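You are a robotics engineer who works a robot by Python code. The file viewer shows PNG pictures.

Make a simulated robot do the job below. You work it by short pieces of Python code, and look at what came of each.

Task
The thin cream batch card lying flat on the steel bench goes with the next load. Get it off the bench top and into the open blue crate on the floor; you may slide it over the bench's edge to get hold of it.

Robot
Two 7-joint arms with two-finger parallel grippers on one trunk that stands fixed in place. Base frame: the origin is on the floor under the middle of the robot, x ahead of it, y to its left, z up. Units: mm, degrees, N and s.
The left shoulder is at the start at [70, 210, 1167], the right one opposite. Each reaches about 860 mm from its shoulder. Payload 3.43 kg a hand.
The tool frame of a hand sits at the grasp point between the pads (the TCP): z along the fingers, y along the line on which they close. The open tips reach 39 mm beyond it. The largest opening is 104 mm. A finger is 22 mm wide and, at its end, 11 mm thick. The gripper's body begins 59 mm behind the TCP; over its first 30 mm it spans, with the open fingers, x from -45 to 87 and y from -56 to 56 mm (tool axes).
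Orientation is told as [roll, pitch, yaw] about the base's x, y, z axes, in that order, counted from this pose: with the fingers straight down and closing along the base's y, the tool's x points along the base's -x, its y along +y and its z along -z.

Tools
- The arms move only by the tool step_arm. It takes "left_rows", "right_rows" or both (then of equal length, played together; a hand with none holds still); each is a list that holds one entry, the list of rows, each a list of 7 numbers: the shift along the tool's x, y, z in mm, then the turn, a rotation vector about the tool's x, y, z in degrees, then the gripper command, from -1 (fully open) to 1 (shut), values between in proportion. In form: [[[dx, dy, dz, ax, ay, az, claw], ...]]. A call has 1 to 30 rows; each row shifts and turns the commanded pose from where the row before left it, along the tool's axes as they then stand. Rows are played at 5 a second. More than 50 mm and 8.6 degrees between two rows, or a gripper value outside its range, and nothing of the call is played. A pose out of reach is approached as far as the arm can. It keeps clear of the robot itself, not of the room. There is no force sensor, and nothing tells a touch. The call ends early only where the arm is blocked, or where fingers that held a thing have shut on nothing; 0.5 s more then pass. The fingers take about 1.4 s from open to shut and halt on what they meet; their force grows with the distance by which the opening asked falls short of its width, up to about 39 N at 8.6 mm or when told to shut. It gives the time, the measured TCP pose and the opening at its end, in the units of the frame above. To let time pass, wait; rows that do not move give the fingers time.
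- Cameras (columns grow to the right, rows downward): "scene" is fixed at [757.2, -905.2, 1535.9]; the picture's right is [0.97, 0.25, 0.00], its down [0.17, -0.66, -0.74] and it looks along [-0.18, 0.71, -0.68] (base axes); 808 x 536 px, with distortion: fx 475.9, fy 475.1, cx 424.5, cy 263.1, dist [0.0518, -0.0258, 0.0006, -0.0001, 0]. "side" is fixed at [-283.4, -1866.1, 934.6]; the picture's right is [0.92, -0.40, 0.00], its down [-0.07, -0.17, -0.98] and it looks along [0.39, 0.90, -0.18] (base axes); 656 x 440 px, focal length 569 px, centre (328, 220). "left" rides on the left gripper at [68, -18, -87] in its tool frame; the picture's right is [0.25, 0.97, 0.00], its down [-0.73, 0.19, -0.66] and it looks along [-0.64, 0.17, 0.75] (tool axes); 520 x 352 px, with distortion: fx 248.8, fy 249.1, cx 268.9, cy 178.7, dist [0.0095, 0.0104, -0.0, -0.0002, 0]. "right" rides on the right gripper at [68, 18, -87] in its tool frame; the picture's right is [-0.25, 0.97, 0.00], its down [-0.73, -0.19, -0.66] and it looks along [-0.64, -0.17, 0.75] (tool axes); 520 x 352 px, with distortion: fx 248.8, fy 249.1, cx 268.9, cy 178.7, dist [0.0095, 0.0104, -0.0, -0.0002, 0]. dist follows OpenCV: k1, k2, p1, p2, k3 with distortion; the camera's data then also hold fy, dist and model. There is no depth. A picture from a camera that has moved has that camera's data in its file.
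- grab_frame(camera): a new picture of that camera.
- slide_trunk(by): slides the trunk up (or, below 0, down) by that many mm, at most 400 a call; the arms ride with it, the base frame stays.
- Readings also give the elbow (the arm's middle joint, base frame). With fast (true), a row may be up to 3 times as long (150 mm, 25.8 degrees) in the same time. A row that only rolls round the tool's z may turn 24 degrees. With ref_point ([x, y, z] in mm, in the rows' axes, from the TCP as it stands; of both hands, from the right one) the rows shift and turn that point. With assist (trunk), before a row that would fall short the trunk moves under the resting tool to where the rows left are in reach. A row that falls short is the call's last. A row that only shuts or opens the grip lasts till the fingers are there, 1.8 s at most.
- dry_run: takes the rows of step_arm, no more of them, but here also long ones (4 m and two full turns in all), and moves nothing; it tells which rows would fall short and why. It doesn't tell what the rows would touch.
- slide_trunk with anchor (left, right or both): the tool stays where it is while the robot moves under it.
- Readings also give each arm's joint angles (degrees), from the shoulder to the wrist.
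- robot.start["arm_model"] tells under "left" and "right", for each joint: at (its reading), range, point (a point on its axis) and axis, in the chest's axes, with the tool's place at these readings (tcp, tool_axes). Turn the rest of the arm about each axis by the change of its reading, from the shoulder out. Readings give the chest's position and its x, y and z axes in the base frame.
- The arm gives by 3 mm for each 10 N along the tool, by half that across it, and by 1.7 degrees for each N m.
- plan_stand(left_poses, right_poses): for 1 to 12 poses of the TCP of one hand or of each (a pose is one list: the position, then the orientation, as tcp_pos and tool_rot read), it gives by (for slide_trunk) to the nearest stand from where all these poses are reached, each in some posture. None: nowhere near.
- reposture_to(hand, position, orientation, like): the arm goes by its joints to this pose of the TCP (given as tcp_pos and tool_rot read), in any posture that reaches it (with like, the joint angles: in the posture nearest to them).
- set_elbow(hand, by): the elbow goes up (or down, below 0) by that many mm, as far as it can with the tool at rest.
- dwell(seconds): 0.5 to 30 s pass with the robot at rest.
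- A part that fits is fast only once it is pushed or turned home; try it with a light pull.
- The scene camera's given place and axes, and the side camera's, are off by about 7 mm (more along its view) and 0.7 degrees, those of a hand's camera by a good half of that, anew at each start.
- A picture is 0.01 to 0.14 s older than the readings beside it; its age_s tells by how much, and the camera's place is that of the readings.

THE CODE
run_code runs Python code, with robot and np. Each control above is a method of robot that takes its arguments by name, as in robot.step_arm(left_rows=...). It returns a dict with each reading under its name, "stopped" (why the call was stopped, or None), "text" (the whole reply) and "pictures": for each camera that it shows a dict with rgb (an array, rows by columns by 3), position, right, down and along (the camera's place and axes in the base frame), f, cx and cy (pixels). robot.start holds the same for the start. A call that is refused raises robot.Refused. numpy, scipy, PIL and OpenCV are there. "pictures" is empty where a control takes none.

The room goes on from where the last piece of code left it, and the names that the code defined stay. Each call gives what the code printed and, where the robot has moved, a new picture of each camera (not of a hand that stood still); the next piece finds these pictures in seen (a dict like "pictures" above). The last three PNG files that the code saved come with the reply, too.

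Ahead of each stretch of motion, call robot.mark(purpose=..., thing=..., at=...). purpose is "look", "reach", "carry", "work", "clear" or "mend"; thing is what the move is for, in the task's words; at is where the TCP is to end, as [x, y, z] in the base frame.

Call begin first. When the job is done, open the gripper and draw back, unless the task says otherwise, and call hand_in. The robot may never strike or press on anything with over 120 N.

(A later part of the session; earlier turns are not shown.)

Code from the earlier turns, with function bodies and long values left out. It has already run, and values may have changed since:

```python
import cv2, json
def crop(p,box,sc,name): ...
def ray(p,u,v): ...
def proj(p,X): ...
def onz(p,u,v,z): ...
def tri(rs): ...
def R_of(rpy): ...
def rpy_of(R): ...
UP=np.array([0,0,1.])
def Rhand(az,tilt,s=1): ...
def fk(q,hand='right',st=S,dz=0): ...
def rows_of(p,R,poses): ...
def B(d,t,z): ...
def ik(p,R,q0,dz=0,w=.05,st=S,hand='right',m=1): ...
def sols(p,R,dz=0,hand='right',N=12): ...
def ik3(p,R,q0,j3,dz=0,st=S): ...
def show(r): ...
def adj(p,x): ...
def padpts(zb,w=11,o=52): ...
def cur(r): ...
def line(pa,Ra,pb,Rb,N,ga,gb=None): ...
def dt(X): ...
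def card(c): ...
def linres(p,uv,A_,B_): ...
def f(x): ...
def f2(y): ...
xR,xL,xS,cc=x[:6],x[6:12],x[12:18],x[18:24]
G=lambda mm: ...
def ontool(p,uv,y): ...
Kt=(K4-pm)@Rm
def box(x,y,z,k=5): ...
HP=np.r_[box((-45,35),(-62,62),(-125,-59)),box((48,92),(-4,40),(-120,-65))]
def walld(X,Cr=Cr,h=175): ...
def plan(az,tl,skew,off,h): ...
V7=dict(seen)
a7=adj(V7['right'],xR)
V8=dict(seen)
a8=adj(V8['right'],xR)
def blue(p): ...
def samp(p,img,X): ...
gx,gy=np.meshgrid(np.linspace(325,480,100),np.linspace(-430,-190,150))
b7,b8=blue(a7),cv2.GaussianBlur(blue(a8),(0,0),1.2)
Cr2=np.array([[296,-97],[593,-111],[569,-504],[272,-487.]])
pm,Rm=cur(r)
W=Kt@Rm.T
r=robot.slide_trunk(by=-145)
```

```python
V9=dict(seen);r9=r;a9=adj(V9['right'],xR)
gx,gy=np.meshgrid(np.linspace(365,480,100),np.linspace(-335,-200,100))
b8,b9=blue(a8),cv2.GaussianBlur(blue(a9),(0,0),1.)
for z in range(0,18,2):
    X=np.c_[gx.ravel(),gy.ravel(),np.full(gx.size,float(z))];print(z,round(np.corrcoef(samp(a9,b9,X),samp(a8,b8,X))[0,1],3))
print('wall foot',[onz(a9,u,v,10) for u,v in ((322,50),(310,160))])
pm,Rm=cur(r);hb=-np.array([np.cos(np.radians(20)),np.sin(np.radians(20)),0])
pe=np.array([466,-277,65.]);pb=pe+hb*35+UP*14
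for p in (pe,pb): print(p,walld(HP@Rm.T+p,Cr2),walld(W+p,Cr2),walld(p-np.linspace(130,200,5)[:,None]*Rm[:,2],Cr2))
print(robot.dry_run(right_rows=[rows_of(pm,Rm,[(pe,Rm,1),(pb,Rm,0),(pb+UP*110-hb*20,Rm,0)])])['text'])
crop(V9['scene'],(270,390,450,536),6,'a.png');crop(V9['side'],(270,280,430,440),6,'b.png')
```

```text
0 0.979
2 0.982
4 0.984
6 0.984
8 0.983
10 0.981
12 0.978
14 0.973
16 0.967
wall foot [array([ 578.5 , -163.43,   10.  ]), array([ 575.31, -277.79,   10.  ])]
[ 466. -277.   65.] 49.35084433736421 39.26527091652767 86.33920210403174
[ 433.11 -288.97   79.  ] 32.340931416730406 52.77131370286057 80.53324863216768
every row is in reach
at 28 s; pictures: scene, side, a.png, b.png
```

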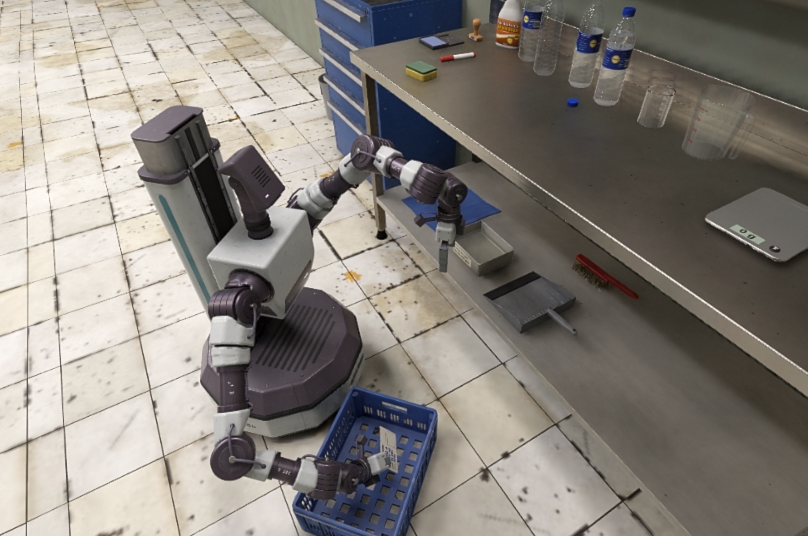

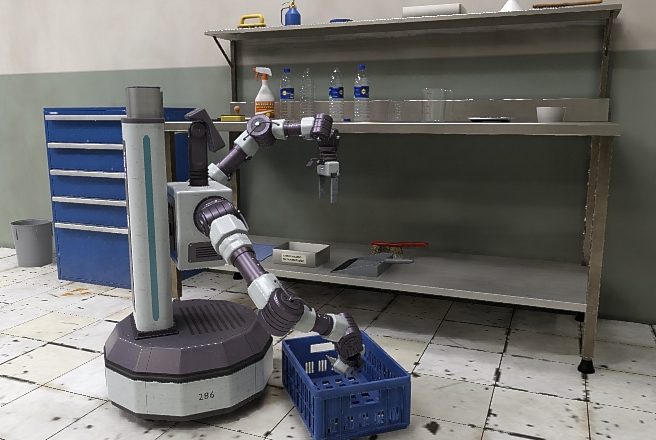

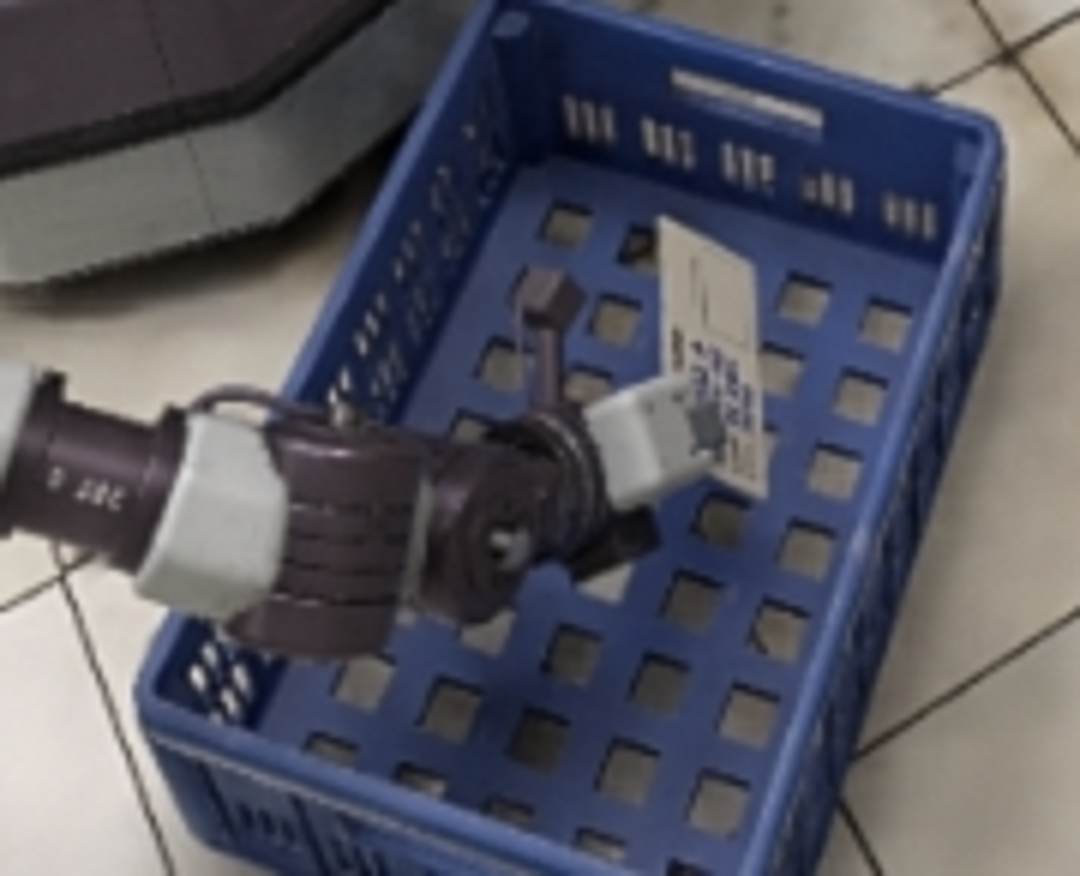

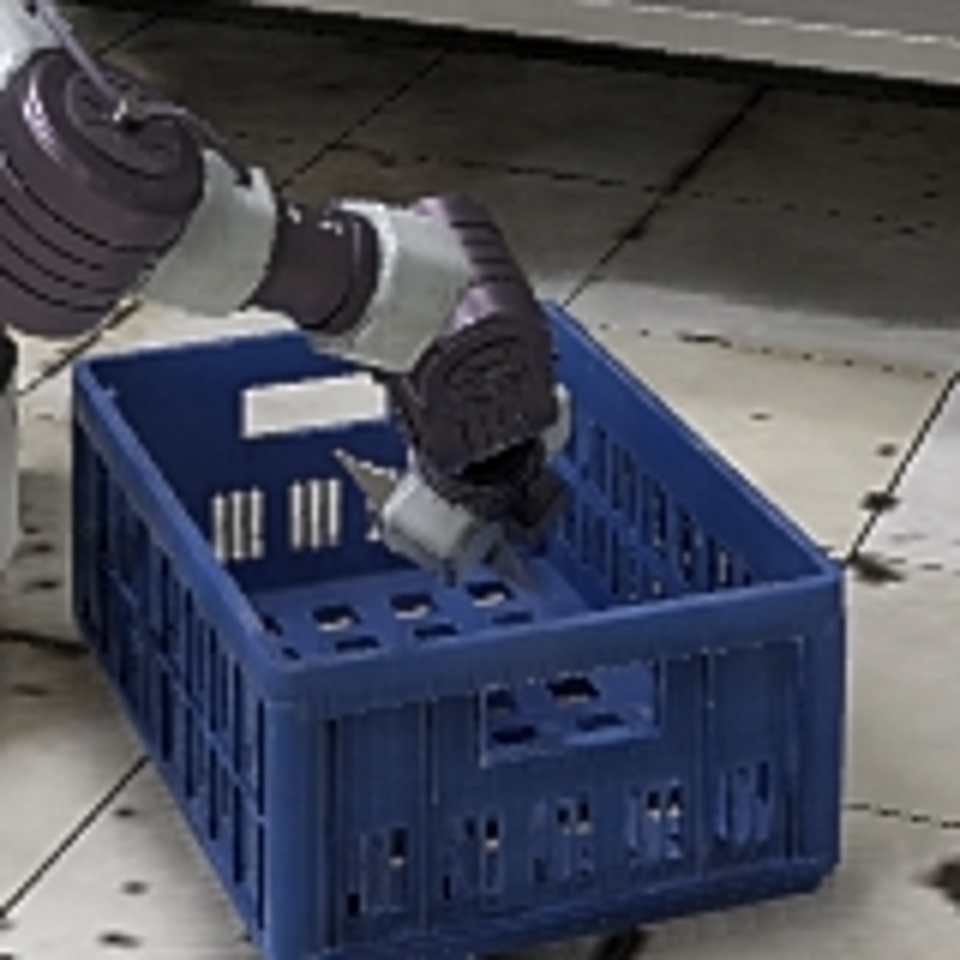

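```python
pe=np.array([476,-280,62.])
robot.mark(purpose="carry",thing="batch card",at=pe.tolist())
r=robot.step_arm(right_rows=[rows_of(pm,Rm,line(pm,Rm,pe,Rm,5,1))]);show(r)
```

```text
None 29.6 [477.6, -279.5, 64.5] [40.1, 22.0, -52.4] 0.6 [22.7, 45.3, -45.5, 64.9, -43.0, 12.2, 140.6] elbow [190.3, -448.7, 384.8] chest [1.4, -1.7, 622.2] L [557.8, 120.7, 645.8]
at 30 s; pictures: scene, right, side
```

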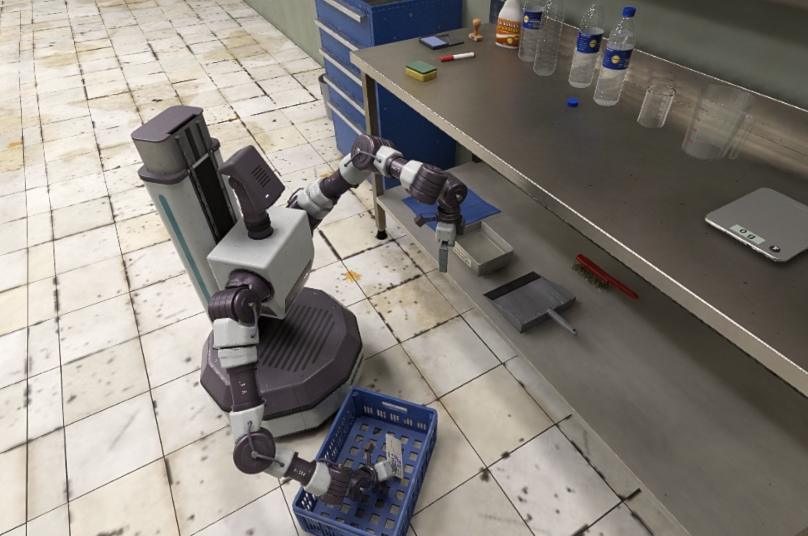

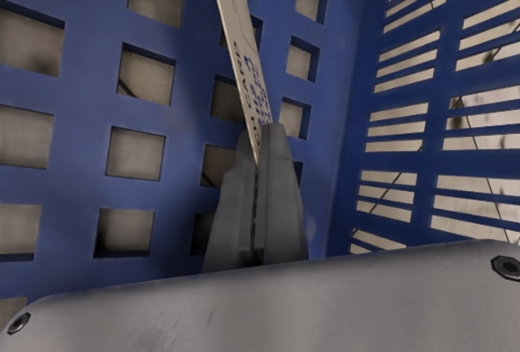

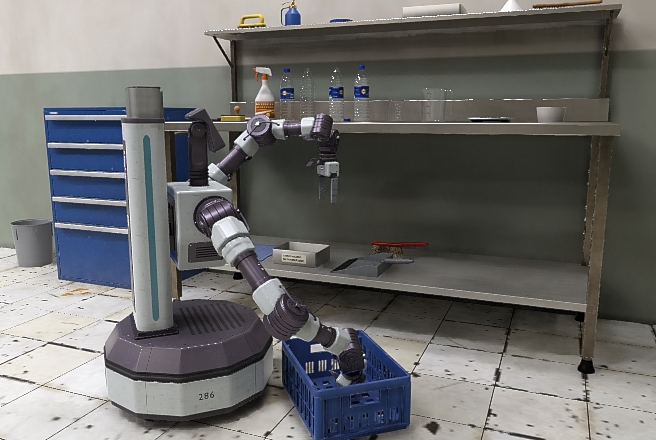

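```python
pb=pe+hb*38+UP*16;pu=pb+UP*85+hb*4
way=[(pe,Rm,G(16)),(pe+hb*2+UP*1,Rm,G(28)),(pe+hb*8+UP*3,Rm,G(38)),(pe+hb*17+UP*6,Rm,G(42)),(pe+hb*28+UP*10,Rm,G(44)),(pb,Rm,G(46)),(pb+hb*3+UP*12,Rm,G(50)),(pb+hb*4+UP*32,Rm,G(62)),(pb+hb*4+UP*55,Rm,G(76)),(pb+hb*4+UP*74,Rm,G(90)),(pu,Rm,-1)]
robot.mark(purpose="clear",thing="batch card",at=pu.tolist())
r=robot.step_arm(right_rows=[rows_of(pe,Rm,way)]);show(r)
crop(robot.grab_frame(camera='scene')['pictures']['scene'],(270,380,450,536),6,'a.png')
```

```text
None 32.5 [435.2, -293.0, 165.3] [40.1, 22.0, -52.3] 103.4 [13.4, 60.9, -36.5, 94.4, -43.6, 6.4, 156.5] elbow [140.8, -511.6, 447.1] chest [1.2, -1.8, 622.2] L [557.7, 120.6, 645.7]
at 33 s; pictures: scene, right, side, a.png
```

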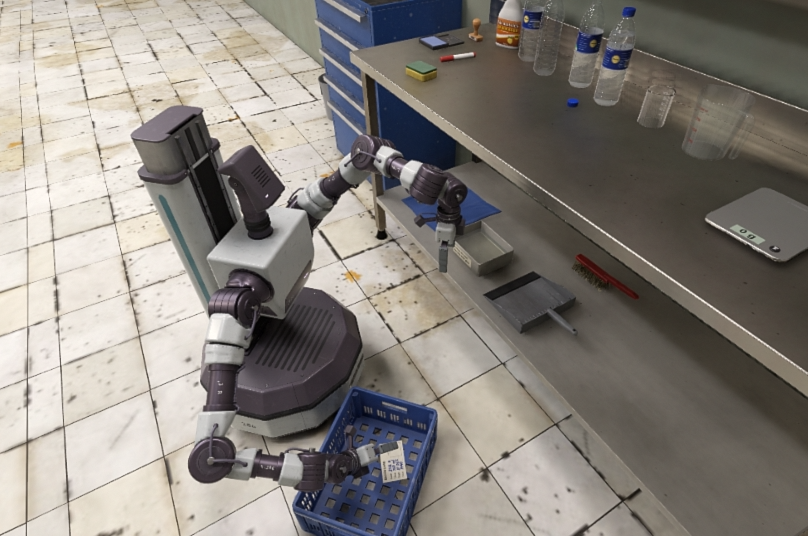

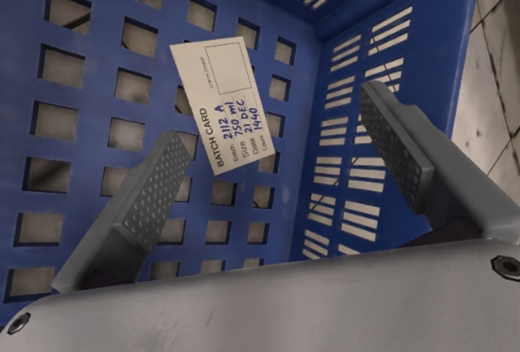

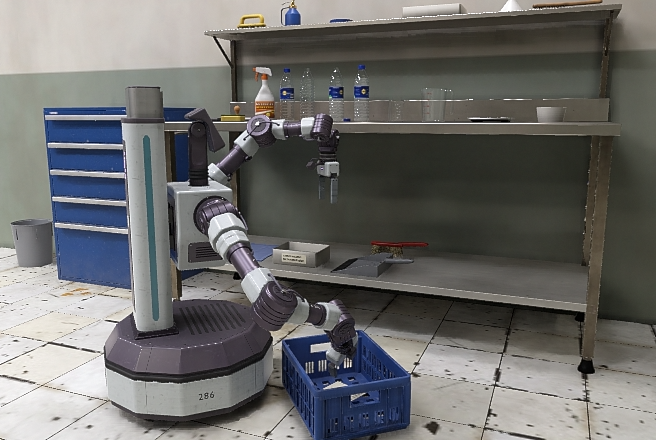

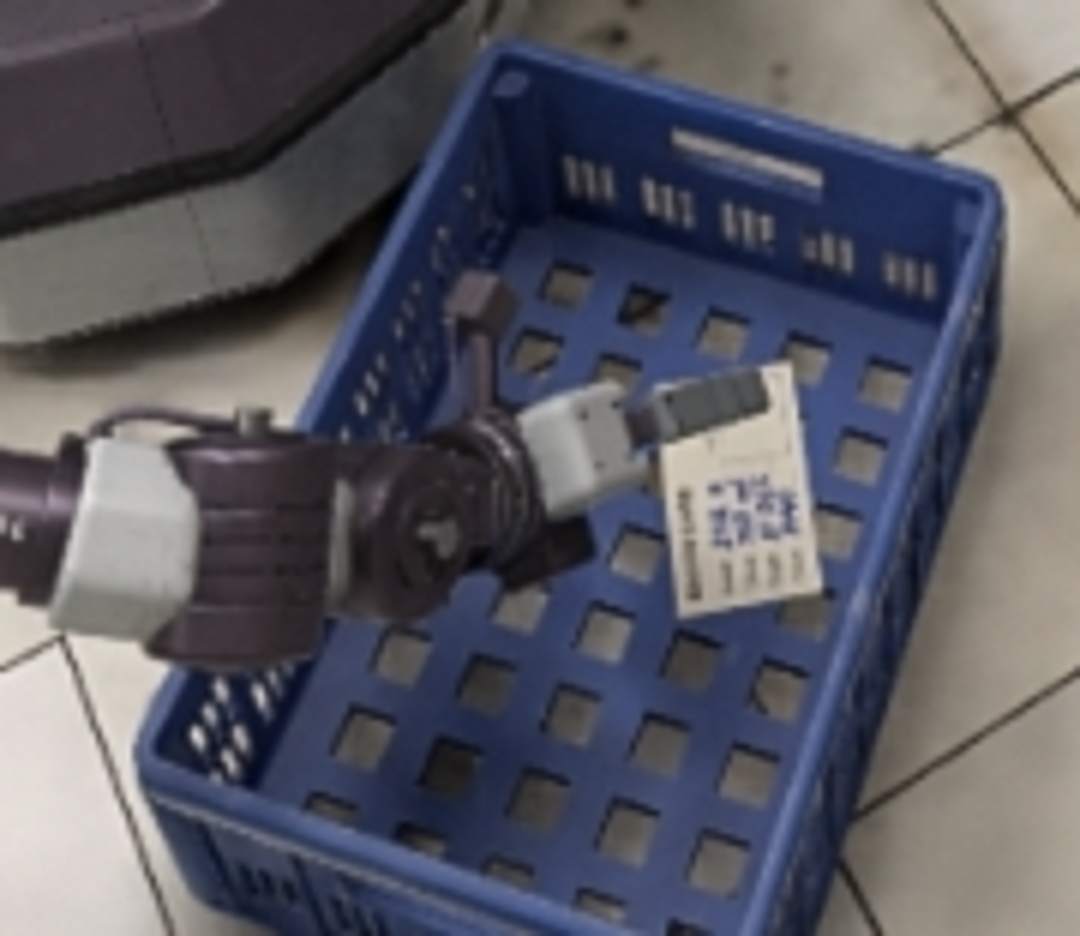

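```python
robot.mark(purpose="clear",thing="batch card",at=[435,-293,385])
r=robot.slide_trunk(by=220);show(r)
```

```text
None 35.5 [436.6, -293.1, 383.3] [40.1, 22.0, -52.3] 103.4 [13.5, 60.8, -36.8, 94.3, -43.4, 6.5, 156.4] elbow [137.1, -511.7, 663.2] chest [3.2, -1.5, 842.5] L [557.7, 120.8, 863.9]
at 35 s; pictures: scene, right, left, side
```

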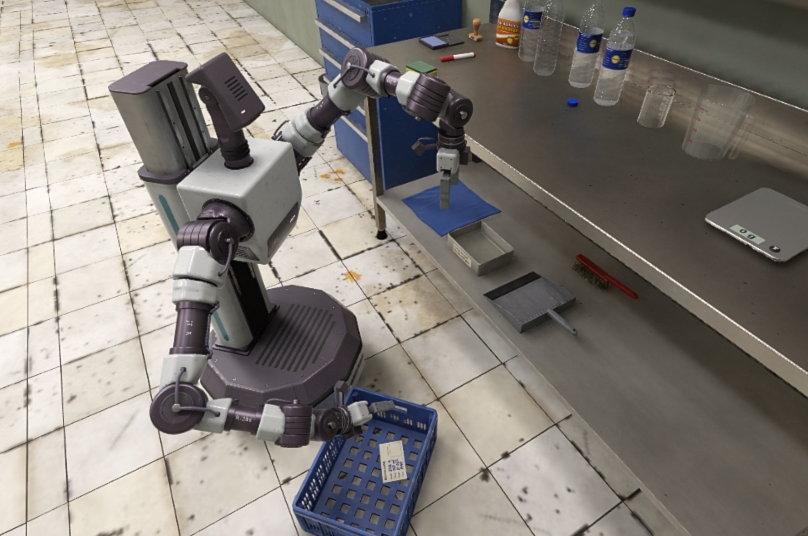

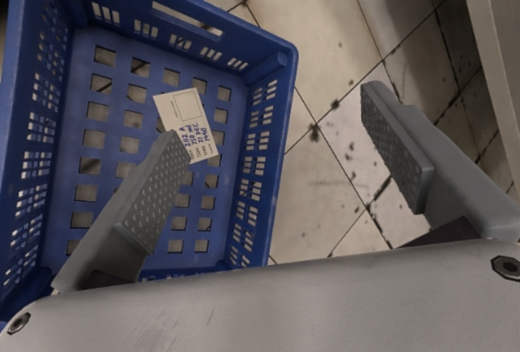

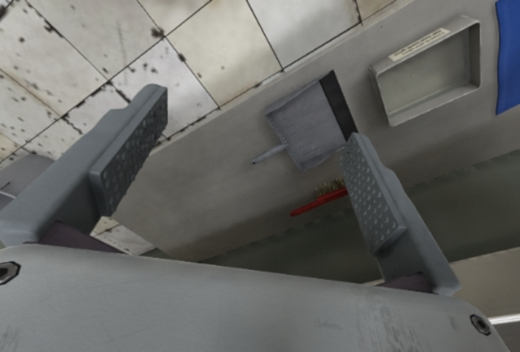

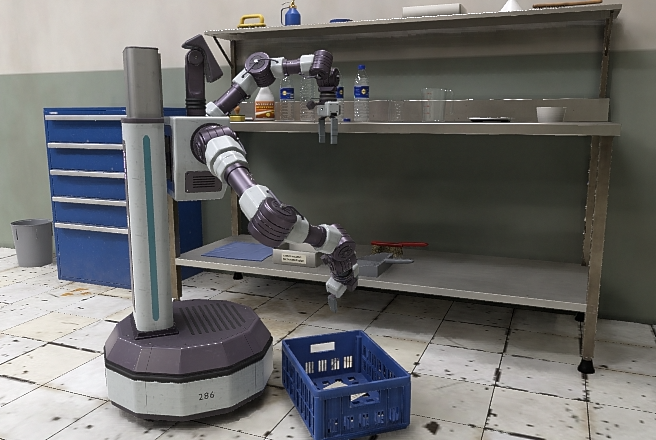

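Request:
hand_in()

```text
Handed in.
```

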